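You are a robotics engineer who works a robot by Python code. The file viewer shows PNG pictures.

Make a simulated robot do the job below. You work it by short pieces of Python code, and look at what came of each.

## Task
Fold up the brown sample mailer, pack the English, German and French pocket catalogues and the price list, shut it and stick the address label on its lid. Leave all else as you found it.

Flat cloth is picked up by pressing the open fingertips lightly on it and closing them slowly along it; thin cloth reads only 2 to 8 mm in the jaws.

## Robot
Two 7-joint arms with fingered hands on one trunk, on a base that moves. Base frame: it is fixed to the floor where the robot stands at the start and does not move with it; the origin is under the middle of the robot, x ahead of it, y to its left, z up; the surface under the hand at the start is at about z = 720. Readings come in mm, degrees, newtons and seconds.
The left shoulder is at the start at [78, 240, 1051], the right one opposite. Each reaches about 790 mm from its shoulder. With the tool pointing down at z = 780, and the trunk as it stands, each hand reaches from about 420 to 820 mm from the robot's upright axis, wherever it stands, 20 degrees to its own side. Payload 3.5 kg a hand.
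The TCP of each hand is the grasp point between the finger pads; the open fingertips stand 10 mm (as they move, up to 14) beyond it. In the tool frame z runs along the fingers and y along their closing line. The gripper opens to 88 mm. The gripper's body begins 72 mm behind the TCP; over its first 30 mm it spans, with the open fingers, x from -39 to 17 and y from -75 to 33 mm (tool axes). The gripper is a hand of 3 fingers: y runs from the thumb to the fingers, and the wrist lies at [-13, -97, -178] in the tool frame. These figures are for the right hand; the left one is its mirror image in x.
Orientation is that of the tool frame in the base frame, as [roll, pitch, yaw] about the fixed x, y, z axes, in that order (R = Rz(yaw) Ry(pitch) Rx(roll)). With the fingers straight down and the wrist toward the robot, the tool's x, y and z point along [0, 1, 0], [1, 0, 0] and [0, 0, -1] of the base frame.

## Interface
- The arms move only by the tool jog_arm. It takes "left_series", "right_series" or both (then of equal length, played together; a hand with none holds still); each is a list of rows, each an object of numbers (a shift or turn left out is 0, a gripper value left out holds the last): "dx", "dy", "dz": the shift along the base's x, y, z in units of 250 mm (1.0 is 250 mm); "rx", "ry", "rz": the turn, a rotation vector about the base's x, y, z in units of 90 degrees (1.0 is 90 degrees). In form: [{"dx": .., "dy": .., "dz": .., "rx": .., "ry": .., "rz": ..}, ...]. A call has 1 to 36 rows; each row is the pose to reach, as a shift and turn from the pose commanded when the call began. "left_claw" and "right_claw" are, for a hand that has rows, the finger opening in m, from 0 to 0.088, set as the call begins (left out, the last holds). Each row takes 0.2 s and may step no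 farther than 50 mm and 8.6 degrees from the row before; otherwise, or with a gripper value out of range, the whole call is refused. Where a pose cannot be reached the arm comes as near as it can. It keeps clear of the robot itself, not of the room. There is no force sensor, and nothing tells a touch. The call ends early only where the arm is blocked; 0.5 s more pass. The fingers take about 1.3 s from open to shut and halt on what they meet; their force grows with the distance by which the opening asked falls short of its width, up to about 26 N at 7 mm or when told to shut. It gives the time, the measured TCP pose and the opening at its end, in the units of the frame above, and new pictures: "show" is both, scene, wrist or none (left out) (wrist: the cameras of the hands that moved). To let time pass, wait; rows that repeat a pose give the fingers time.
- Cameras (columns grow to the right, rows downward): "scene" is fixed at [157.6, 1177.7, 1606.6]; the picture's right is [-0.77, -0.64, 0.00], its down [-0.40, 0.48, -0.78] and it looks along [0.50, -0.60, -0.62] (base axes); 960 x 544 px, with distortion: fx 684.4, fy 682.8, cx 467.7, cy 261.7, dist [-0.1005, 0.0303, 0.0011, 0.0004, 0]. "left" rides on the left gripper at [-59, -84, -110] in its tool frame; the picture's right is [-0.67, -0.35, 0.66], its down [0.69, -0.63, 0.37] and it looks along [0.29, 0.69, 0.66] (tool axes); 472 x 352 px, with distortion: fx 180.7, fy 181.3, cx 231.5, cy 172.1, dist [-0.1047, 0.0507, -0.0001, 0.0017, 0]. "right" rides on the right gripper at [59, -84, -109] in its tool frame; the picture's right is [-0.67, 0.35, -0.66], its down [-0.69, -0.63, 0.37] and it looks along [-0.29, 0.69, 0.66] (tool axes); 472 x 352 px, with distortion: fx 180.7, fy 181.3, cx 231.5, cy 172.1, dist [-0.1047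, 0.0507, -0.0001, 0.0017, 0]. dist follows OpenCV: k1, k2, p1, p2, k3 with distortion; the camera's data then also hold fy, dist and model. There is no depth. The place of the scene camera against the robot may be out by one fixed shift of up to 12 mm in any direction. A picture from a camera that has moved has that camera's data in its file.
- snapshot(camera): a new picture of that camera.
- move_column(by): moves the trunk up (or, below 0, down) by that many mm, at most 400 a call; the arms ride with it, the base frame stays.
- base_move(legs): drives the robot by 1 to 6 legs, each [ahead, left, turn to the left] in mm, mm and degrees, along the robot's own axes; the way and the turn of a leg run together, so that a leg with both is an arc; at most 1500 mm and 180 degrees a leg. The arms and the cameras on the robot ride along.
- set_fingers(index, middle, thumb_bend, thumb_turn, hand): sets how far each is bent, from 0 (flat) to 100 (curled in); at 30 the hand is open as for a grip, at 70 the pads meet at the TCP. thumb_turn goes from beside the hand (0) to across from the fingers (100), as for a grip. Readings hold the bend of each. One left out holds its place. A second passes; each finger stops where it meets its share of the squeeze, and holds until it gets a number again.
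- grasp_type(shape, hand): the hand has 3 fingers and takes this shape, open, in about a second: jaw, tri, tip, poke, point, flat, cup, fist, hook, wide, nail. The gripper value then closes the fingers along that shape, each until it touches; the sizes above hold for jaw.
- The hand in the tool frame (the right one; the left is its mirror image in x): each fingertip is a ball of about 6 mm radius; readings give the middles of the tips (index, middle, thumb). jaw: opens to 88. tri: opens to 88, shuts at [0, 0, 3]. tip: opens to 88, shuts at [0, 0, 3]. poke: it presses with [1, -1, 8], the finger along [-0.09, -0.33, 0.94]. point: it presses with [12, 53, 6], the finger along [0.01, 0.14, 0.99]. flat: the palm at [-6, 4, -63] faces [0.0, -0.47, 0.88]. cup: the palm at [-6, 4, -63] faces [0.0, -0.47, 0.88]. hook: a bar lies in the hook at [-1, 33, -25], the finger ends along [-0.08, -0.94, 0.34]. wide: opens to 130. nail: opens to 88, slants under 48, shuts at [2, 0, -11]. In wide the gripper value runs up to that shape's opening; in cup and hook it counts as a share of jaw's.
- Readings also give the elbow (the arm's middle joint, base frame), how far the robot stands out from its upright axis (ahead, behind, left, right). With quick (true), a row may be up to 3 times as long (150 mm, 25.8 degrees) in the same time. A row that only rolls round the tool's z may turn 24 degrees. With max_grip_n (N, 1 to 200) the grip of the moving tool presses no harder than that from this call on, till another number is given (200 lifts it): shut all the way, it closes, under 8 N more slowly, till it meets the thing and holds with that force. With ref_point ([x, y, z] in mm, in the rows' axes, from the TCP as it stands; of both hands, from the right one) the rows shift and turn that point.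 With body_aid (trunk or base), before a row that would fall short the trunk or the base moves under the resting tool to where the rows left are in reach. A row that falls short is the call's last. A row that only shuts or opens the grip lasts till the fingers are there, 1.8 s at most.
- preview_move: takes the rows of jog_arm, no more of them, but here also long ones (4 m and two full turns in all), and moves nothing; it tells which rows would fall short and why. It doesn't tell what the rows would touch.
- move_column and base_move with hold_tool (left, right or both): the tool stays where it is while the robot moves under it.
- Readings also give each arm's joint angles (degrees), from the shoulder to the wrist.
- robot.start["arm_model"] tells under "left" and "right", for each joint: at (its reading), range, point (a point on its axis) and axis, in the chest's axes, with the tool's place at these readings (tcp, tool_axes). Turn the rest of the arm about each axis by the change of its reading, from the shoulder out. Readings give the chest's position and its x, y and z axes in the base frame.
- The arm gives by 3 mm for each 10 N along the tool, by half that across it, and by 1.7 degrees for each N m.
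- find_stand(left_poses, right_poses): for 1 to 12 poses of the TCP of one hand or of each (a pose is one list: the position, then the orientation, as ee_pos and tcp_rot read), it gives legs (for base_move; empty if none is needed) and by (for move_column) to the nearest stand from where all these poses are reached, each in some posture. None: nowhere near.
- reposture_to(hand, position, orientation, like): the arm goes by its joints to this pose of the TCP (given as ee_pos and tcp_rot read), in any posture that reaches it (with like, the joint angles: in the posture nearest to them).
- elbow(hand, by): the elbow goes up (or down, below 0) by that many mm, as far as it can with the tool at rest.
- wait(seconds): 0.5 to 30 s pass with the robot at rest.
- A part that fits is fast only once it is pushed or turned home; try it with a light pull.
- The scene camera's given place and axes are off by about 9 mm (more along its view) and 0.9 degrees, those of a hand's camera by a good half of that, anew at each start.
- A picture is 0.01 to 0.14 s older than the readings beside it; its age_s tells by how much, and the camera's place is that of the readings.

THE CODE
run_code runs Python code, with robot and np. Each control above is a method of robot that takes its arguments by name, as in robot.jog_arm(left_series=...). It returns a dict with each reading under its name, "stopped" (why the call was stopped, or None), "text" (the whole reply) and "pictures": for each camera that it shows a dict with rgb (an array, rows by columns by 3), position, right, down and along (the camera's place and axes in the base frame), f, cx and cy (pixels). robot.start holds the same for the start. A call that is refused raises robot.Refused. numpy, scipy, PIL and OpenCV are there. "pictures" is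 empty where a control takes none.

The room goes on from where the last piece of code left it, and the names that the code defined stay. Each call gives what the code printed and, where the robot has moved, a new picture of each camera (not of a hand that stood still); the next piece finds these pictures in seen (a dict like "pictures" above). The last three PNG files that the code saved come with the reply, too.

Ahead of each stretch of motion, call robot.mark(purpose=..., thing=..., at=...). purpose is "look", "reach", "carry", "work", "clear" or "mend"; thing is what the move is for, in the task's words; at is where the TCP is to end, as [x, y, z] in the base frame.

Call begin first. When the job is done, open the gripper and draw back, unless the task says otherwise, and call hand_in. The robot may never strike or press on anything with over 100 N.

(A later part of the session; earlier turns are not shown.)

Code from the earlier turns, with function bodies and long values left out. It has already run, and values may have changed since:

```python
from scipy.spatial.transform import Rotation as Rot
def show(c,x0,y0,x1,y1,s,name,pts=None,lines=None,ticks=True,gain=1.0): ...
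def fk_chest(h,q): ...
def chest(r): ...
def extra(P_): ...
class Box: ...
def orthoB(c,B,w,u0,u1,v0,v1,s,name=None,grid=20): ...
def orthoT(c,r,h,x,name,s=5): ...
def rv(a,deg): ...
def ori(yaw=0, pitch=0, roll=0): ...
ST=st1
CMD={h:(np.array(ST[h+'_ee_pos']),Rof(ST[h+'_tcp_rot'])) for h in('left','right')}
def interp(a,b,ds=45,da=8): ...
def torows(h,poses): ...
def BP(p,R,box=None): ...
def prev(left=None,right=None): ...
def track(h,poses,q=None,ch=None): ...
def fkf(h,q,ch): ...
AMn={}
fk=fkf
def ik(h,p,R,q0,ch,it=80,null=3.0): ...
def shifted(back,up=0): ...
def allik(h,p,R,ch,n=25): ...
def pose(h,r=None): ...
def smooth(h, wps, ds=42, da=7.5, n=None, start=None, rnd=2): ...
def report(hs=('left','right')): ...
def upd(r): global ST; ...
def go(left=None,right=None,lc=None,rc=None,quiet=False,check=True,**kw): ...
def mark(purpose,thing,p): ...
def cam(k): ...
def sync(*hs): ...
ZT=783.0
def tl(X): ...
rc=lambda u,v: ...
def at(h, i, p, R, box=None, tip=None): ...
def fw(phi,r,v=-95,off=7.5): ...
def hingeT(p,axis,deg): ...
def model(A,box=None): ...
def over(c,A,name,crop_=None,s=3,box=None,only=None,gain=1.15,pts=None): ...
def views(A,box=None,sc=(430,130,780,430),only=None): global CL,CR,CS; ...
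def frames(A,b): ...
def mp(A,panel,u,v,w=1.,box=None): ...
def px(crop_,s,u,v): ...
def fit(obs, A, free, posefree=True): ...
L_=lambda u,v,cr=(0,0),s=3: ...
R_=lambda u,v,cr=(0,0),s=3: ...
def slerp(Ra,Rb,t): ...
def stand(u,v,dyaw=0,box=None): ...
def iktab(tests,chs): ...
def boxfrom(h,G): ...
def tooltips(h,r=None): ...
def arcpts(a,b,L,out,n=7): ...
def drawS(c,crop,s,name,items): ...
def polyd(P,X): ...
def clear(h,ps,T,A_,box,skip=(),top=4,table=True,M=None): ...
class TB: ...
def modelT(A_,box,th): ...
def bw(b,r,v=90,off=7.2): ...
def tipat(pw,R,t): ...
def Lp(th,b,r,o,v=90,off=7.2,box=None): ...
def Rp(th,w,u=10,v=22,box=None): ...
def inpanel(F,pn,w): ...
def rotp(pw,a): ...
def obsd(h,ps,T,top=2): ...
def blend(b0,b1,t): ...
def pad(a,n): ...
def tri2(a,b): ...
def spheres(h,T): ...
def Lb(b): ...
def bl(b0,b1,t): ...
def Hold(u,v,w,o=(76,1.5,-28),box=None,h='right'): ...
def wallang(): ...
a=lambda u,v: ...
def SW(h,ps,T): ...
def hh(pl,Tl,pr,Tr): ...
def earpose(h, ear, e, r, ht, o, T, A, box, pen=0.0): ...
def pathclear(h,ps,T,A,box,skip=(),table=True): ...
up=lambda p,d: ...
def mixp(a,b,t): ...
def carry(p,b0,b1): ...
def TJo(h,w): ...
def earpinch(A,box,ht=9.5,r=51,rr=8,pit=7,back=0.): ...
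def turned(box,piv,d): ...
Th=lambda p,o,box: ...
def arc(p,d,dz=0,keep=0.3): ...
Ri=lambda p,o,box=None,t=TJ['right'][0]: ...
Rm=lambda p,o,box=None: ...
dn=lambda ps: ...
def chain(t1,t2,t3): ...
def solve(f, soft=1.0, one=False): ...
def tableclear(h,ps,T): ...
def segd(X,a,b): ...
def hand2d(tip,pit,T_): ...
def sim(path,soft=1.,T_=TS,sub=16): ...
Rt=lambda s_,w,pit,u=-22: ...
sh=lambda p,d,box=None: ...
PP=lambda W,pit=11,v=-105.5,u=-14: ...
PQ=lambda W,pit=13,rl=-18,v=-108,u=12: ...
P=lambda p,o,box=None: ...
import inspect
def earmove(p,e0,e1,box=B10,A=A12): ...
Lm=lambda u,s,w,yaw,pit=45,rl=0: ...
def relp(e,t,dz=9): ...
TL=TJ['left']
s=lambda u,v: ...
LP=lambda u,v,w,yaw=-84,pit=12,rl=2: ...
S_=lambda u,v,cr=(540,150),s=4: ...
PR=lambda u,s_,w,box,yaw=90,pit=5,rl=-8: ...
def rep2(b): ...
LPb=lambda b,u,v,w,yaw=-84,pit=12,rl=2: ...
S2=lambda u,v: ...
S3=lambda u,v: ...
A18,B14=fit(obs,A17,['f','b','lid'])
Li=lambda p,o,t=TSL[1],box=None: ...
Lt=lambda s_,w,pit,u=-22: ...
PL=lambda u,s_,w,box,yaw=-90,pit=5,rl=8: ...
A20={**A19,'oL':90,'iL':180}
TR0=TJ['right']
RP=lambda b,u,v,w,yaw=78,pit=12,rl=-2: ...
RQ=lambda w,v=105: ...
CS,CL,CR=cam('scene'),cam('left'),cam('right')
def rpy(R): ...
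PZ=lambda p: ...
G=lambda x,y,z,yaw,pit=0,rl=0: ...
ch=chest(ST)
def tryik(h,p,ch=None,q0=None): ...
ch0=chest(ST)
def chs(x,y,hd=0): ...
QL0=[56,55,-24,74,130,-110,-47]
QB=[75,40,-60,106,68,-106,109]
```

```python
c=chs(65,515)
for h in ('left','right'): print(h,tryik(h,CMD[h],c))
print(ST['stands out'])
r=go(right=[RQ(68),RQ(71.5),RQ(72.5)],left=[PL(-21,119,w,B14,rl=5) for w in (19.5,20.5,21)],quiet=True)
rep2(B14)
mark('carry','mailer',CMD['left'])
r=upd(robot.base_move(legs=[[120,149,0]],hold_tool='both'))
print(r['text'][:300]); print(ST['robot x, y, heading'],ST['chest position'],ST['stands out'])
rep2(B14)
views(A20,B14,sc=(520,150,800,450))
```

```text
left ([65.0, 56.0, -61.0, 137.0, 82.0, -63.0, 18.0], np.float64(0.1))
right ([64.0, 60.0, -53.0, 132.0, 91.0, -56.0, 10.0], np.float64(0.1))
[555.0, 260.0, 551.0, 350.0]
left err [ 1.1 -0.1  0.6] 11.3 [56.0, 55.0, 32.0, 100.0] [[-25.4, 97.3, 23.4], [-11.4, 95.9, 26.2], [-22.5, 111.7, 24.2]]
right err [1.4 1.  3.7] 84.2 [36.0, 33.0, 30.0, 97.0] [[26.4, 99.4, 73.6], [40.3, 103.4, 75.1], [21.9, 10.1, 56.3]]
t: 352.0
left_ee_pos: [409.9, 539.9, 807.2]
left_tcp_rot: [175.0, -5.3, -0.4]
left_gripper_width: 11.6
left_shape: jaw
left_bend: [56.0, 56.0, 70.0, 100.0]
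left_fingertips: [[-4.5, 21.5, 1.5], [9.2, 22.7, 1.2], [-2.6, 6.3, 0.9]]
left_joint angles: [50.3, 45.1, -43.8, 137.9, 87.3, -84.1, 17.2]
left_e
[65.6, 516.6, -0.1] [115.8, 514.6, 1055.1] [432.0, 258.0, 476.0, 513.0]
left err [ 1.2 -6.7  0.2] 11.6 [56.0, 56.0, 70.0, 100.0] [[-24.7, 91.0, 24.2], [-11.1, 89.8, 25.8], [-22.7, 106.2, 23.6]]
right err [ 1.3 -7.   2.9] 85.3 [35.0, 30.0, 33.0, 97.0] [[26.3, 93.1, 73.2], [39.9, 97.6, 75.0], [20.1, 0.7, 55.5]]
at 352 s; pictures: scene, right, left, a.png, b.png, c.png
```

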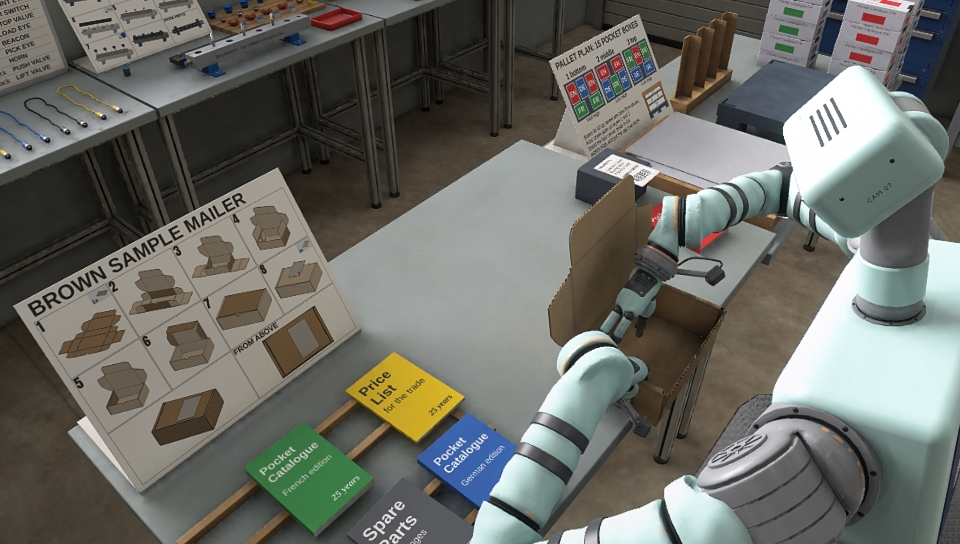

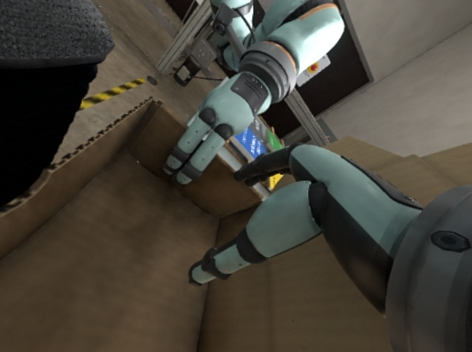

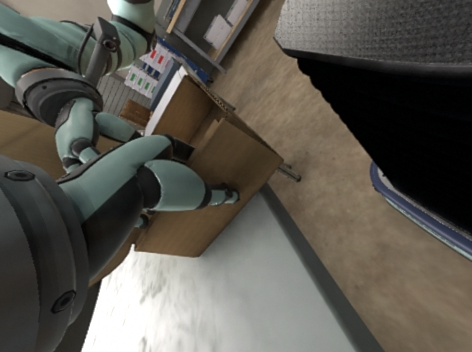

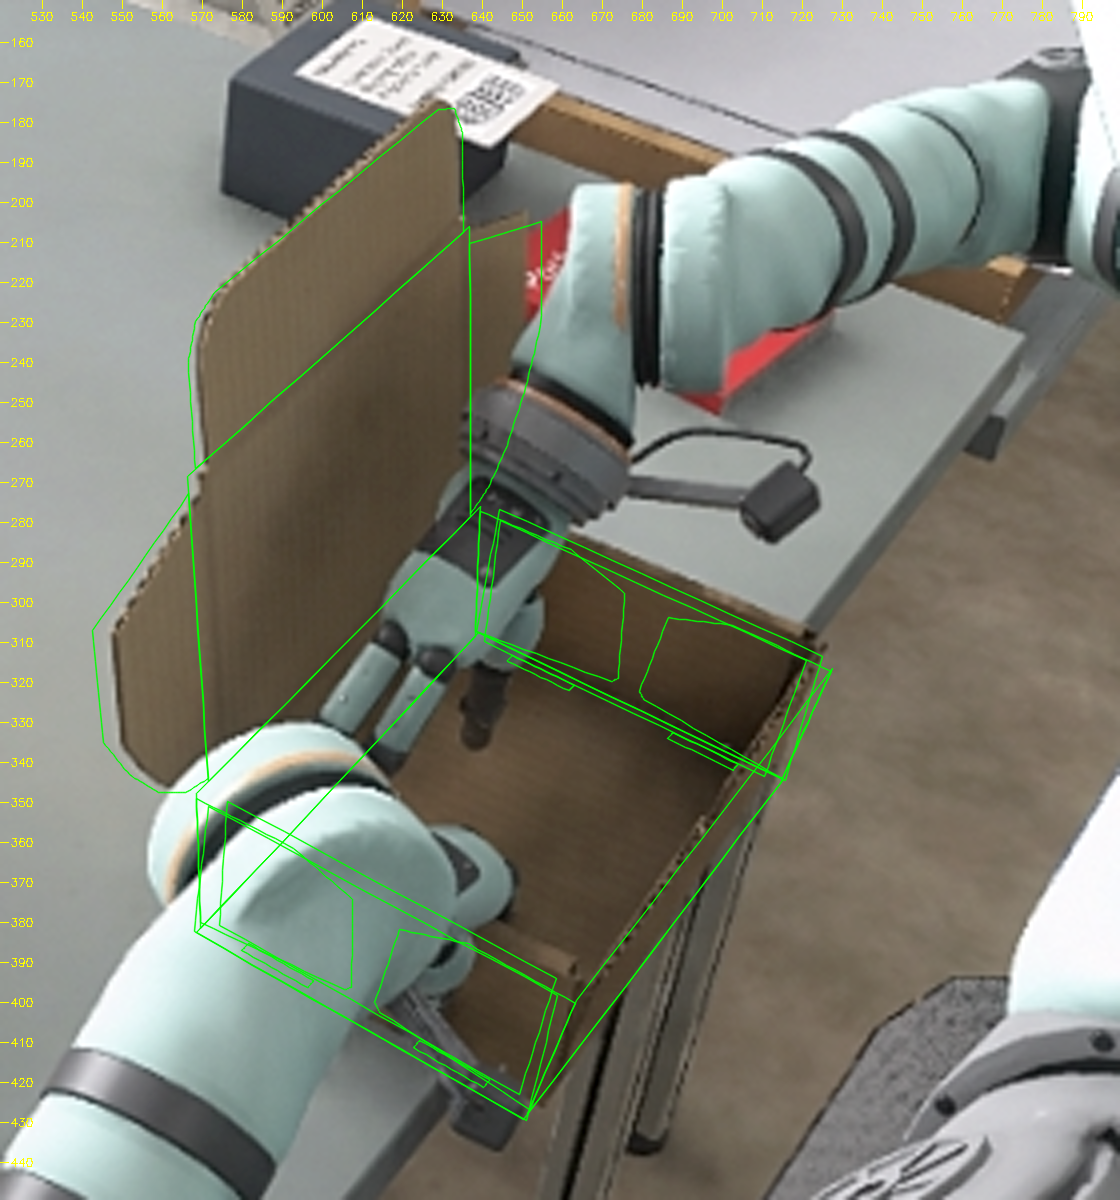

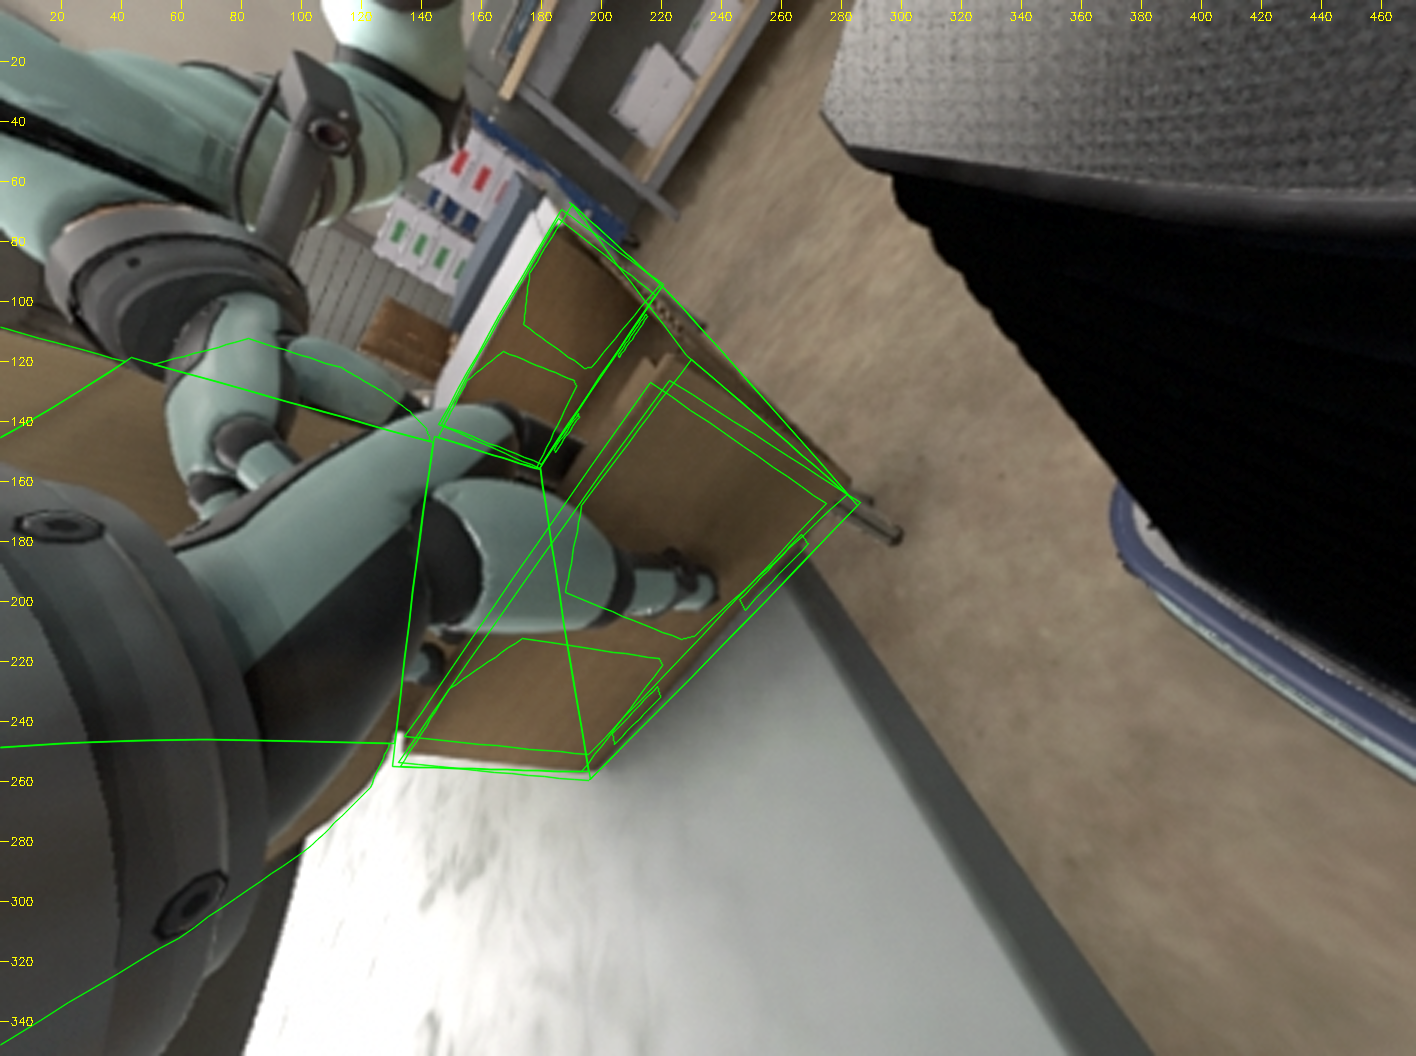

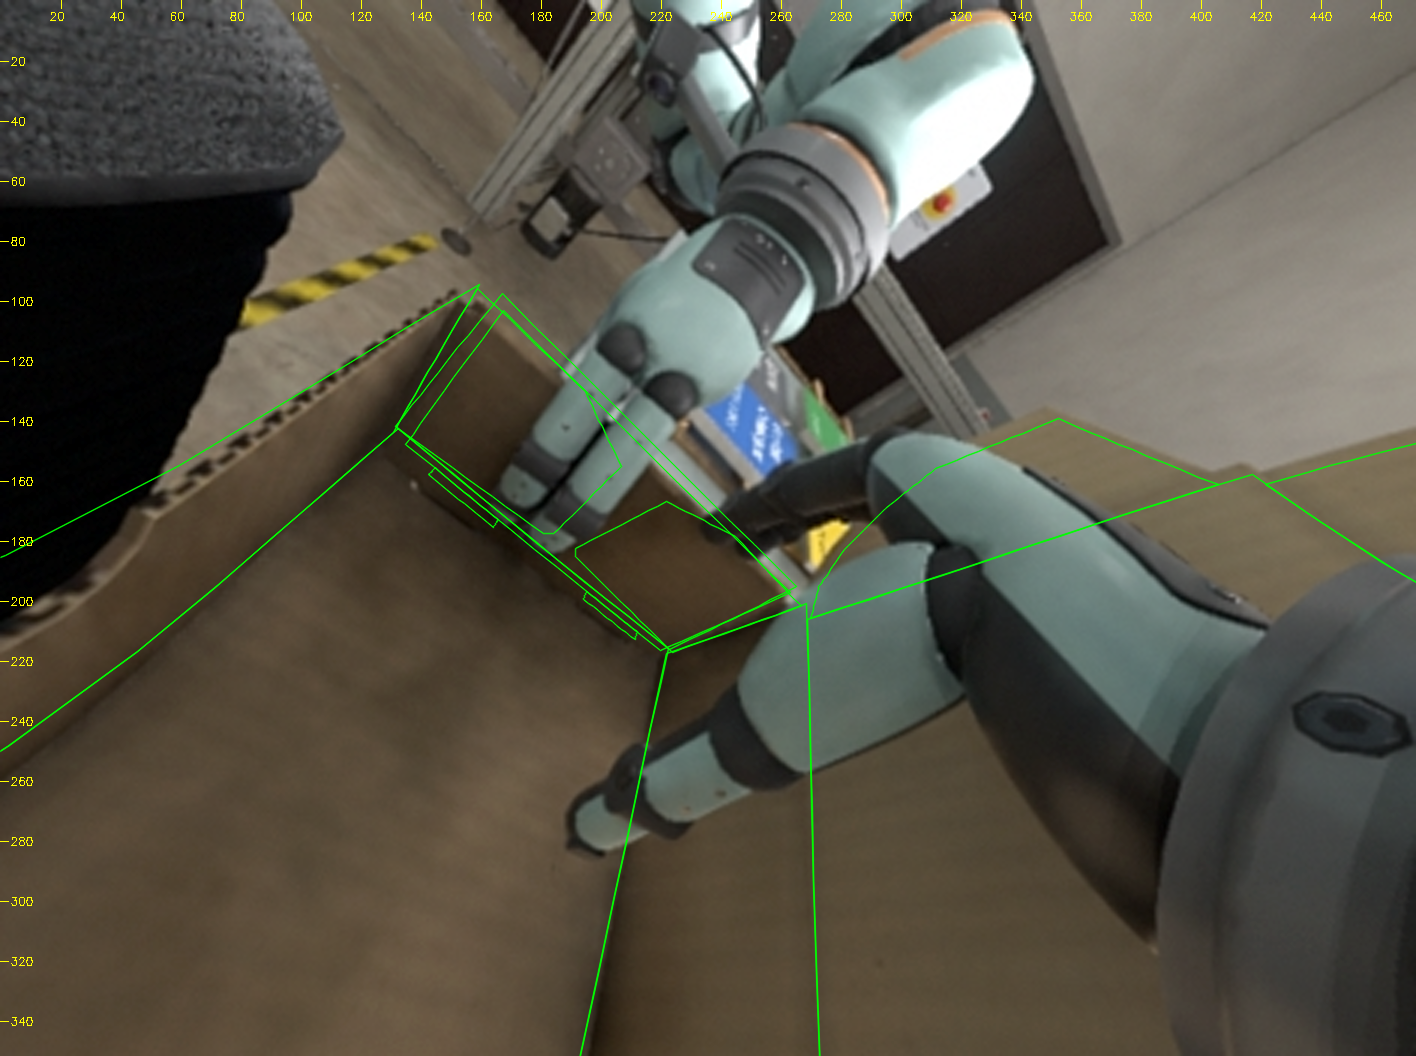

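```python
for h in ('left','right'): CMD[h]=(CMD[h][0]+np.array([0,-6.8,0]),CMD[h][1])
Bn=Box(430.3,418.5,1.0,ZT); B15=Box(565,452,0,ZT)
ts=[0.06,0.2,0.38,0.58,0.77,0.92,1]
bs=[Box(*(Bn.o[:2]+(B15.o[:2]-Bn.o[:2])*t),Bn.yaw*(1-t),ZT) for t in ts]
l0,r0=CMD['left'],CMD['right']
lp=[carry(l0,Bn,b) for b in bs]; rp=[carry(r0,Bn,b) for b in bs]
print(prev(left=lp,right=rp))
mark('carry','mailer',lp[-1])
r=go(left=lp,right=rp,quiet=True)
rep2(B15)
views(A20,B15,sc=(430,110,730,420))
```

```text
every row is in reach
left fingertips at the last pose, as now bent (base frame): [[541.0, 554.0, 806.0], [554.0, 553.0, 809.0], [543.0, 570.0, 806.0]]
right fingertips at the last pose, as now bent (base frame): [[591.0, 556.0, 856.0], [606.0, 560.0, 859.0], [584.0, 464.0, 838.0]]
left err [-0.4  0.5 -0.3] 12.1 [56.0, 56.0, 70.0, 100.0] [[-25.0, 100.8, 23.6], [-11.4, 97.4, 24.7], [-22.0, 116.3, 23.0]]
right err [0.4 1.8 3.5] 84.5 [38.0, 30.0, 33.0, 97.0] [[26.1, 100.5, 74.3], [40.3, 107.5, 76.3], [18.9, 11.2, 55.4]]
at 354 s; pictures: scene, right, left, a.png, b.png, c.png
```

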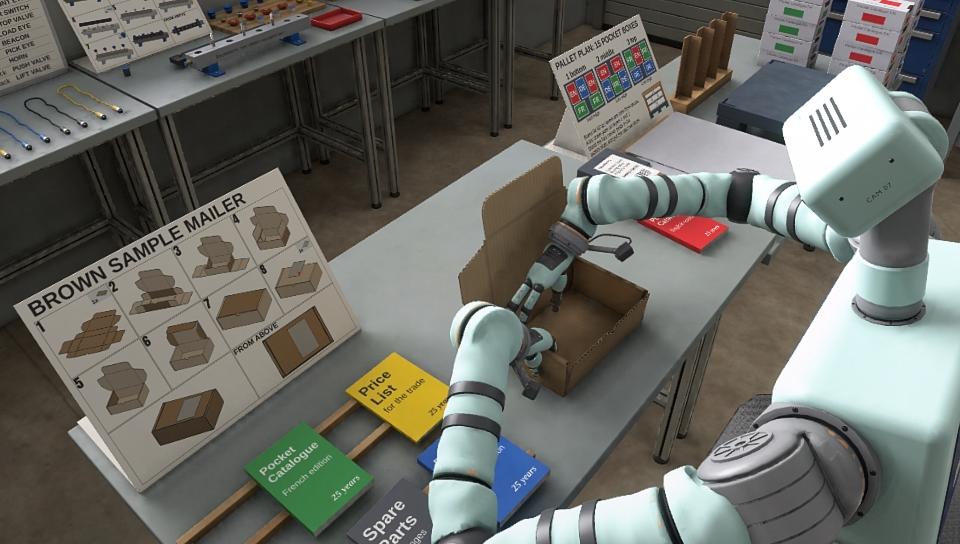

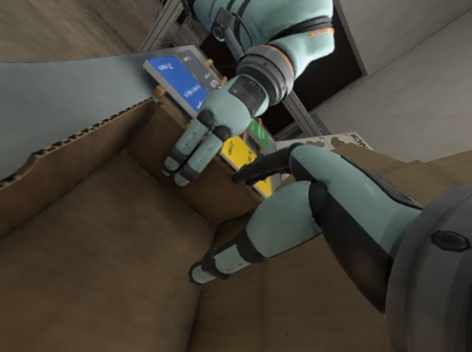

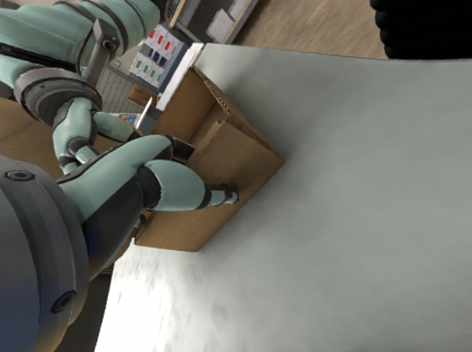

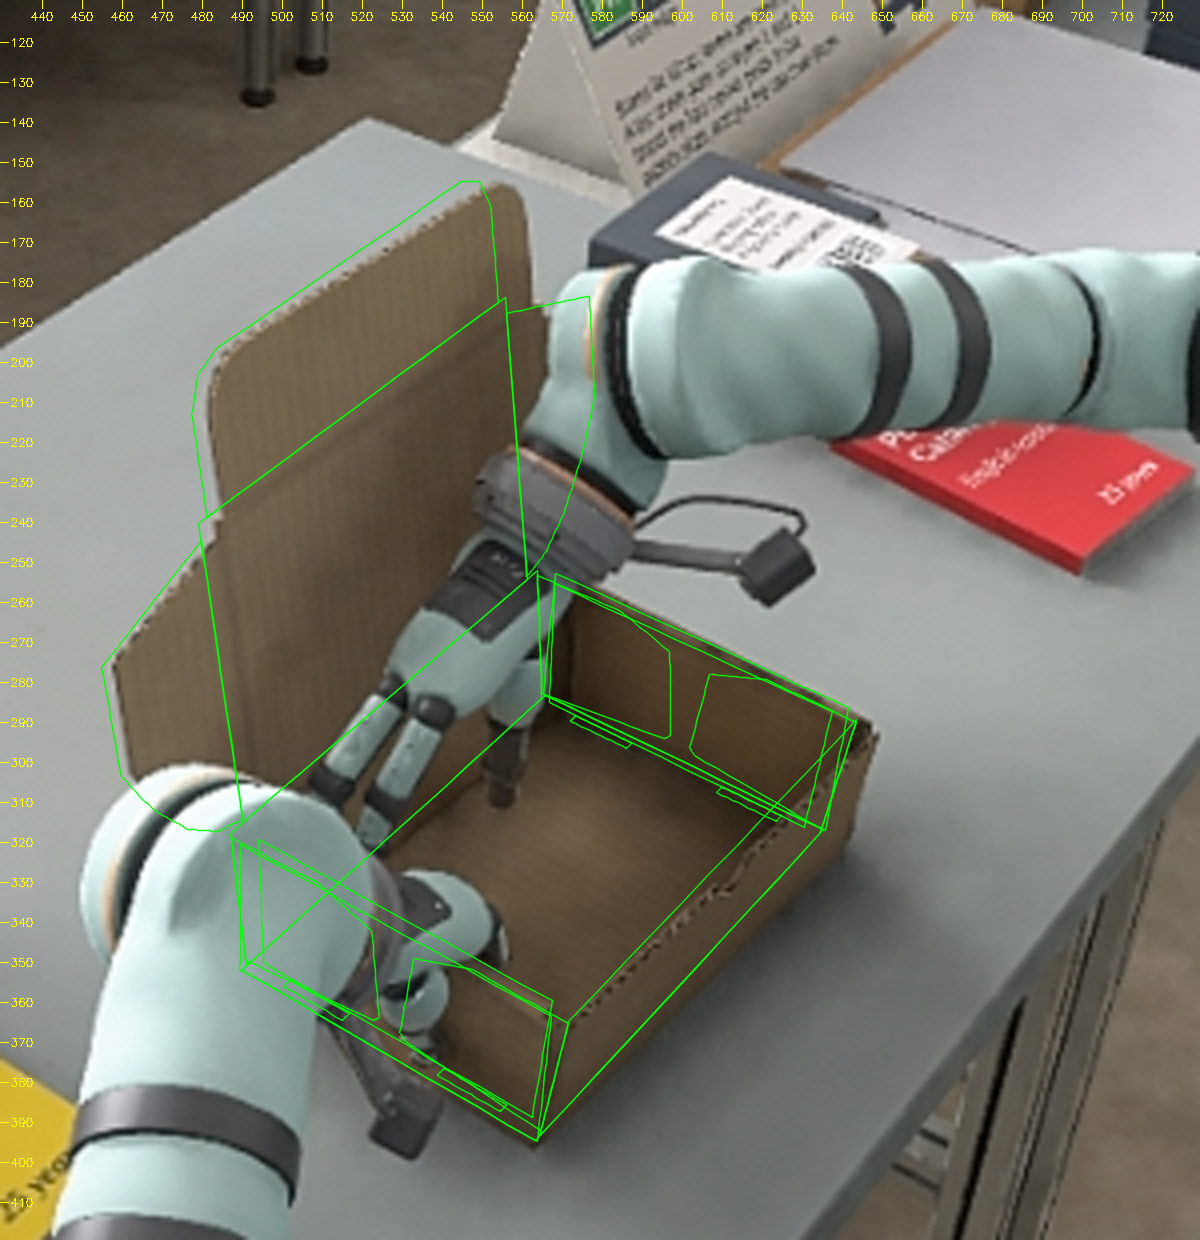

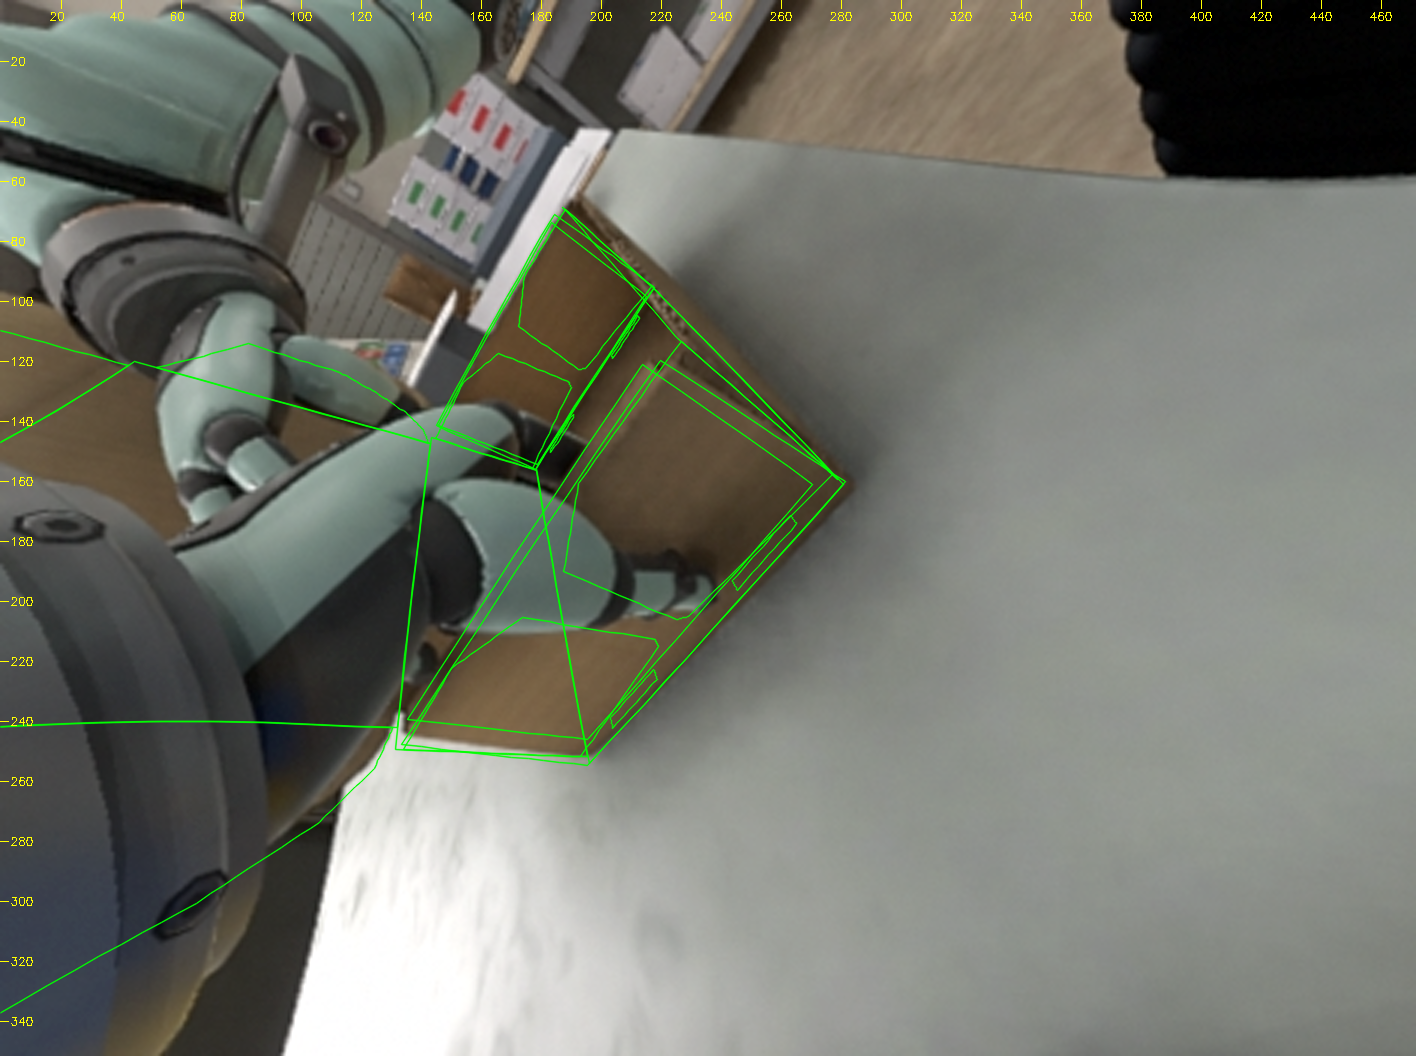

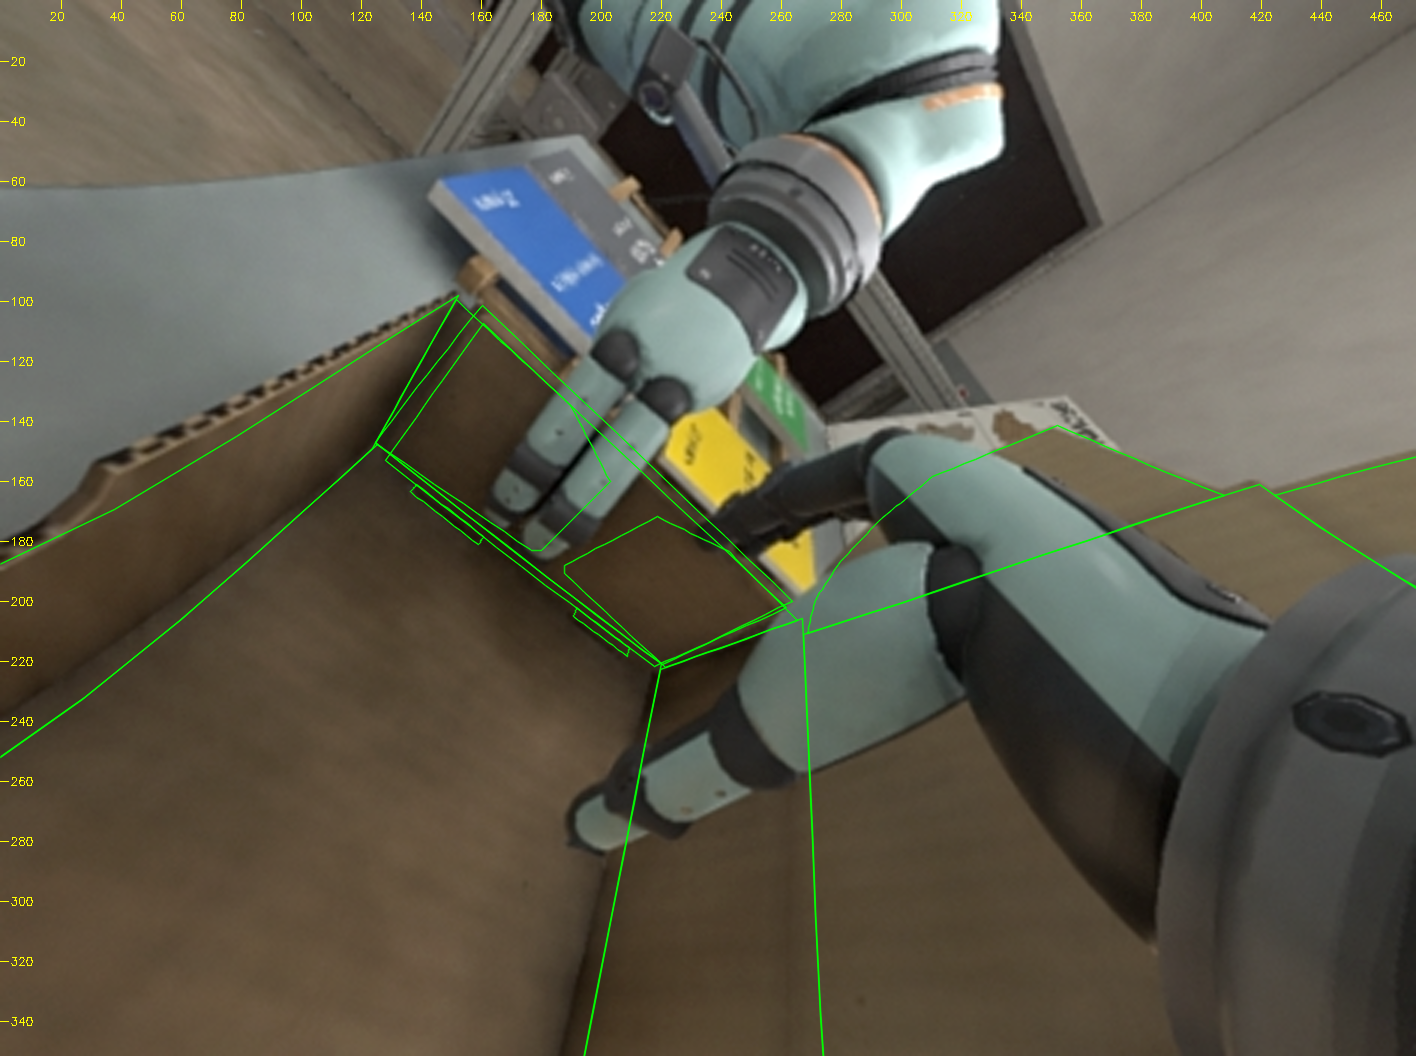

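```python
mark('work','mailer left inner wall',up(CMD['right'],-8))
r=go(left=[CMD['left']],lc=62,quiet=True)
r0=CMD['right']
r=go(right=[up(r0,-4),up(r0,-7),up(r0,-8.5)],quiet=True)
rep2(B15)
CS,CL,CR=cam('scene'),cam('left'),cam('right')
show(CR,110,70,300,240,7,'a.png',gain=2.2)
over(CS,A20,'b.png',(430,110,730,420),4,B15,None)
```

```text
left err [ 0.7  2.1 -1.6] 64.7 [42.0, 42.0, 40.0, 99.0] [[-25.2, 86.4, 21.6], [-11.2, 86.7, 23.6], [-17.9, 160.2, 16.0]]
right err [1.  0.9 9.1] 85.7 [34.0, 29.0, 33.0, 97.0] [[27.6, 105.4, 72.3], [42.3, 108.8, 74.1], [19.4, 10.5, 52.0]]
at 358 s; pictures: scene, right, left, a.png, b.png
```

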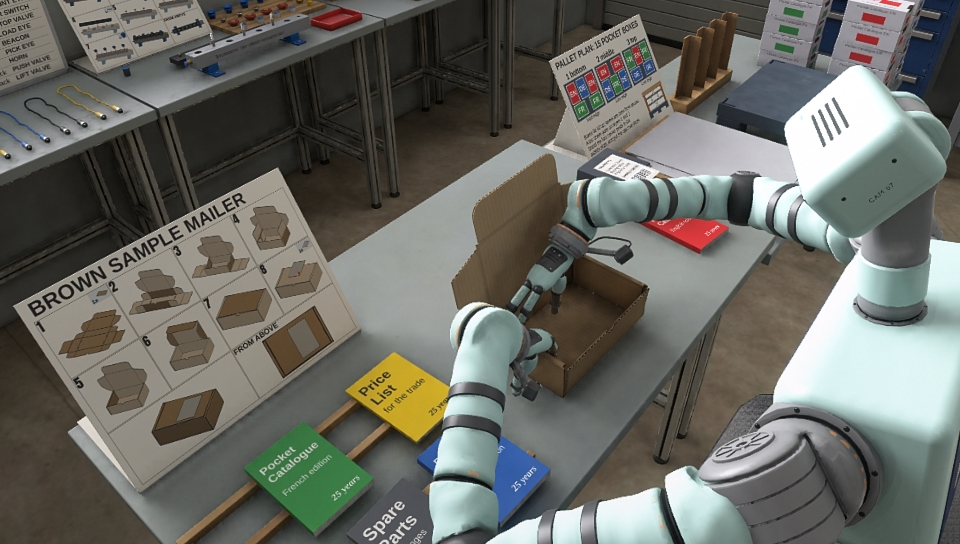

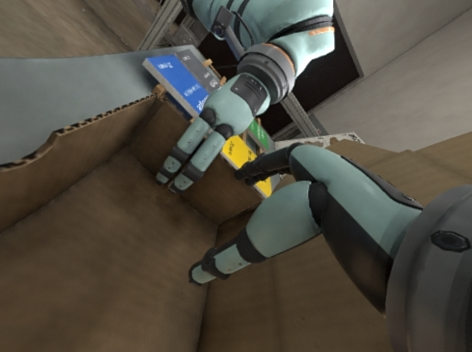

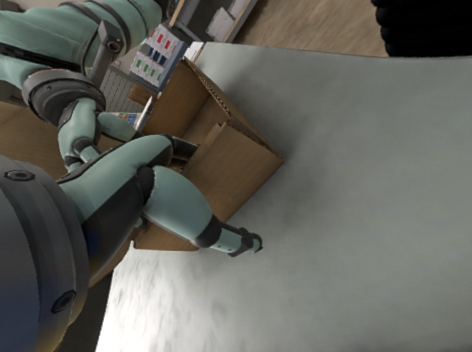

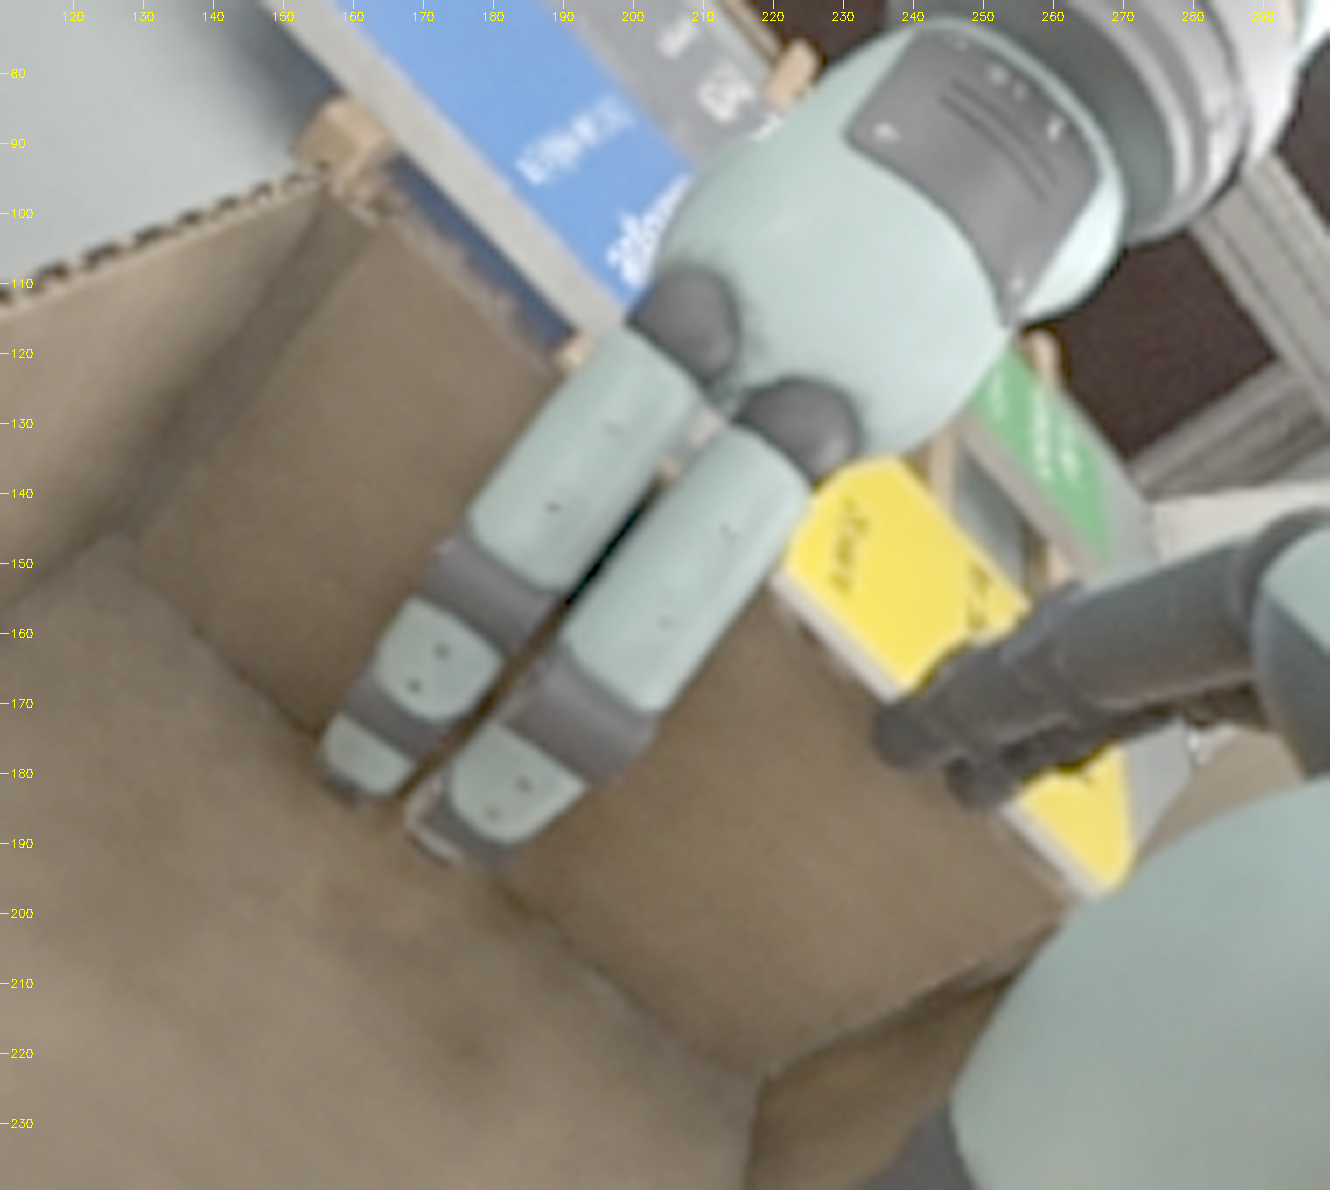

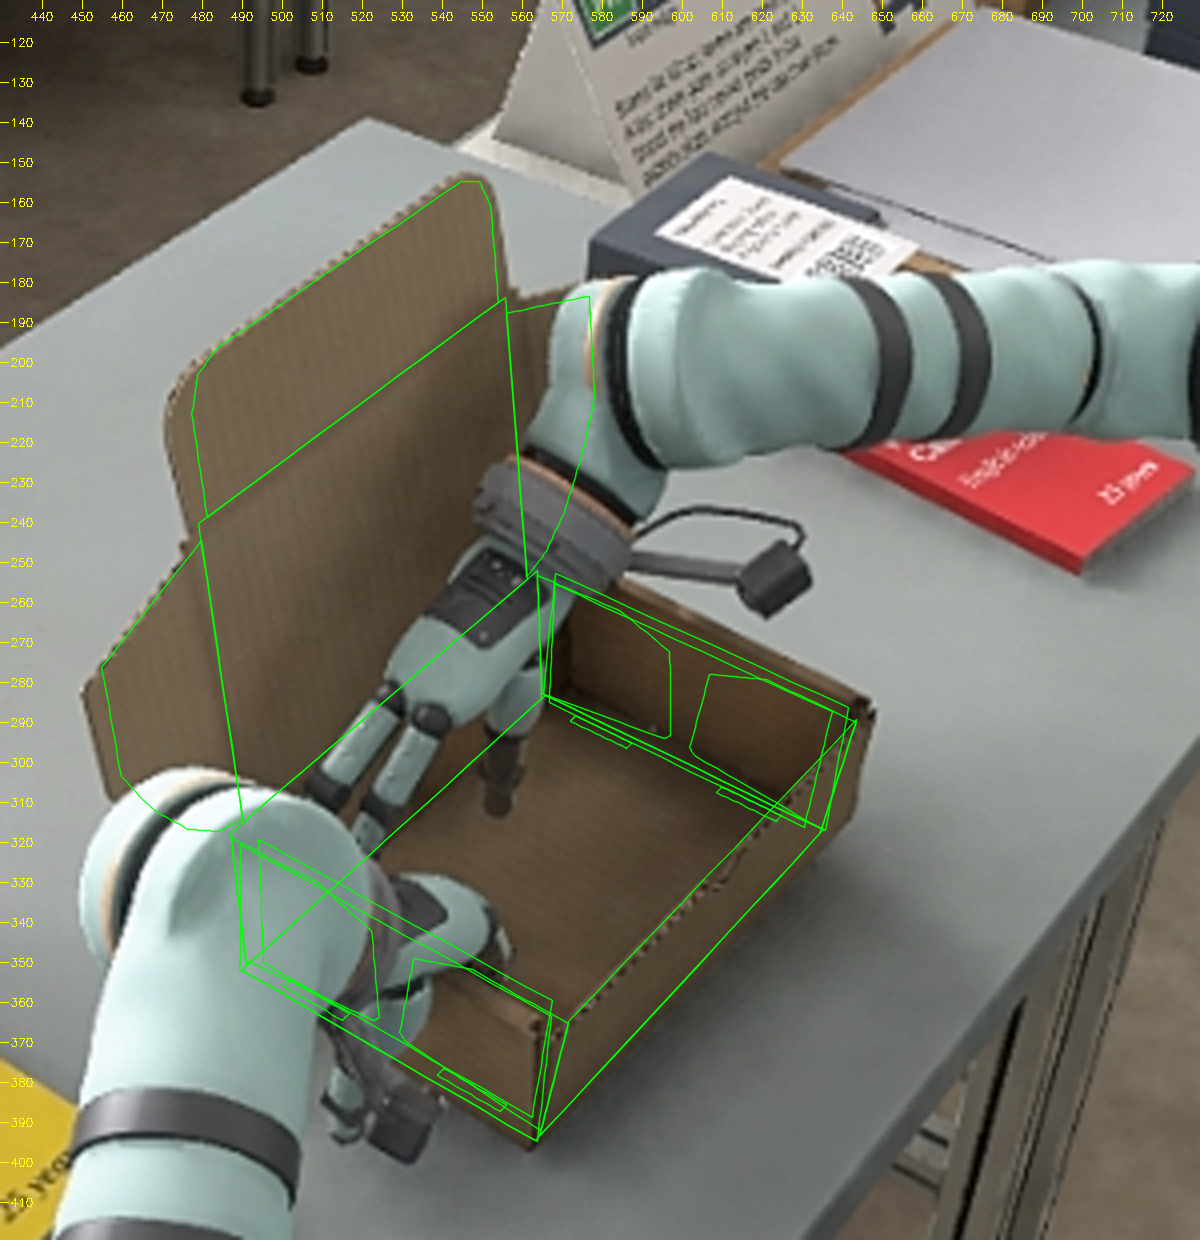

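```python
Bc=Box(560.5,453,-2.5,ZT)
r0,l0=CMD['right'],CMD['left']
EG=G(552,49,790,82.3); GG=G(500.5,747,801,-92)
rp=[up(r0,6)]+smooth('right',[up(r0,42),RP(Bc,-5,0,125,83,8,0),(np.array([548,200,900.]),ori(82.3,2)),up(EG,75)],start=up(r0,6))
lp=[l0,l0]+smooth('left',[up(l0,78),(np.array([515,670,885.]),ori(-92,2,2)),up(GG,72)],ds=36)
print(len(lp),len(rp),pathclear('right',rp[2:],TR0,A20,Bc),pathclear('left',lp[2:],TJo('left',64),A20,Bc),min(hh(a,TL,b,TR0) for a,b in zip(pad(lp,len(rp)),pad(rp,len(lp)))))
print(min(obsd('left',p,TL,1) for p in lp),min(obsd('right',p,TR0,1) for p in rp))
mark('reach','English pocket catalogue',rp[-1])
r=go(left=lp,right=rp,quiet=True)
r=upd(robot.grasp_type(shape='wide',hand='right'))
r=upd(robot.grasp_type(shape='wide',hand='left'))
for h in('left','right'): print(h,pose(h)[0]-CMD[h][0],ST[h+'_gripper_width'],ST[h+'_bend'],ST[h+'_fingertips'],ST[h+'_joint angles'])
views(A20,Bc,sc=(430,110,730,420))
```

```text
10 14 ((33.1, 'iR', 'th7'), 2) ((12.9, 'iL', 'idx7'), 1) (18.7, 'mid2', 'idx7')
[(54.0, 'bar', 'th7')] [(62.0, 'english', 'mid7')]
left [ 0.6  2.9 -3.3] 128.6 [14.0, 16.0, 0.0, 100.0] [[-5.0, 70.1, -11.6], [8.9, 71.1, -9.2], [1.5, -69.6, -11.9]] [44.2, 75.2, -19.6, 116.5, 137.1, -91.8, -20.6]
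right [-0.2  2.5  1.1] 129.6 [13.0, 15.0, 0.0, 100.0] [[5.1, 70.5, -11.6], [-8.8, 71.3, -10.7], [0.6, -70.6, -13.1]] [45.1, 88.8, -29.2, 75.0, 160.3, -103.1, -53.5]
at 363 s; pictures: scene, right, left, a.png, b.png, c.png
```

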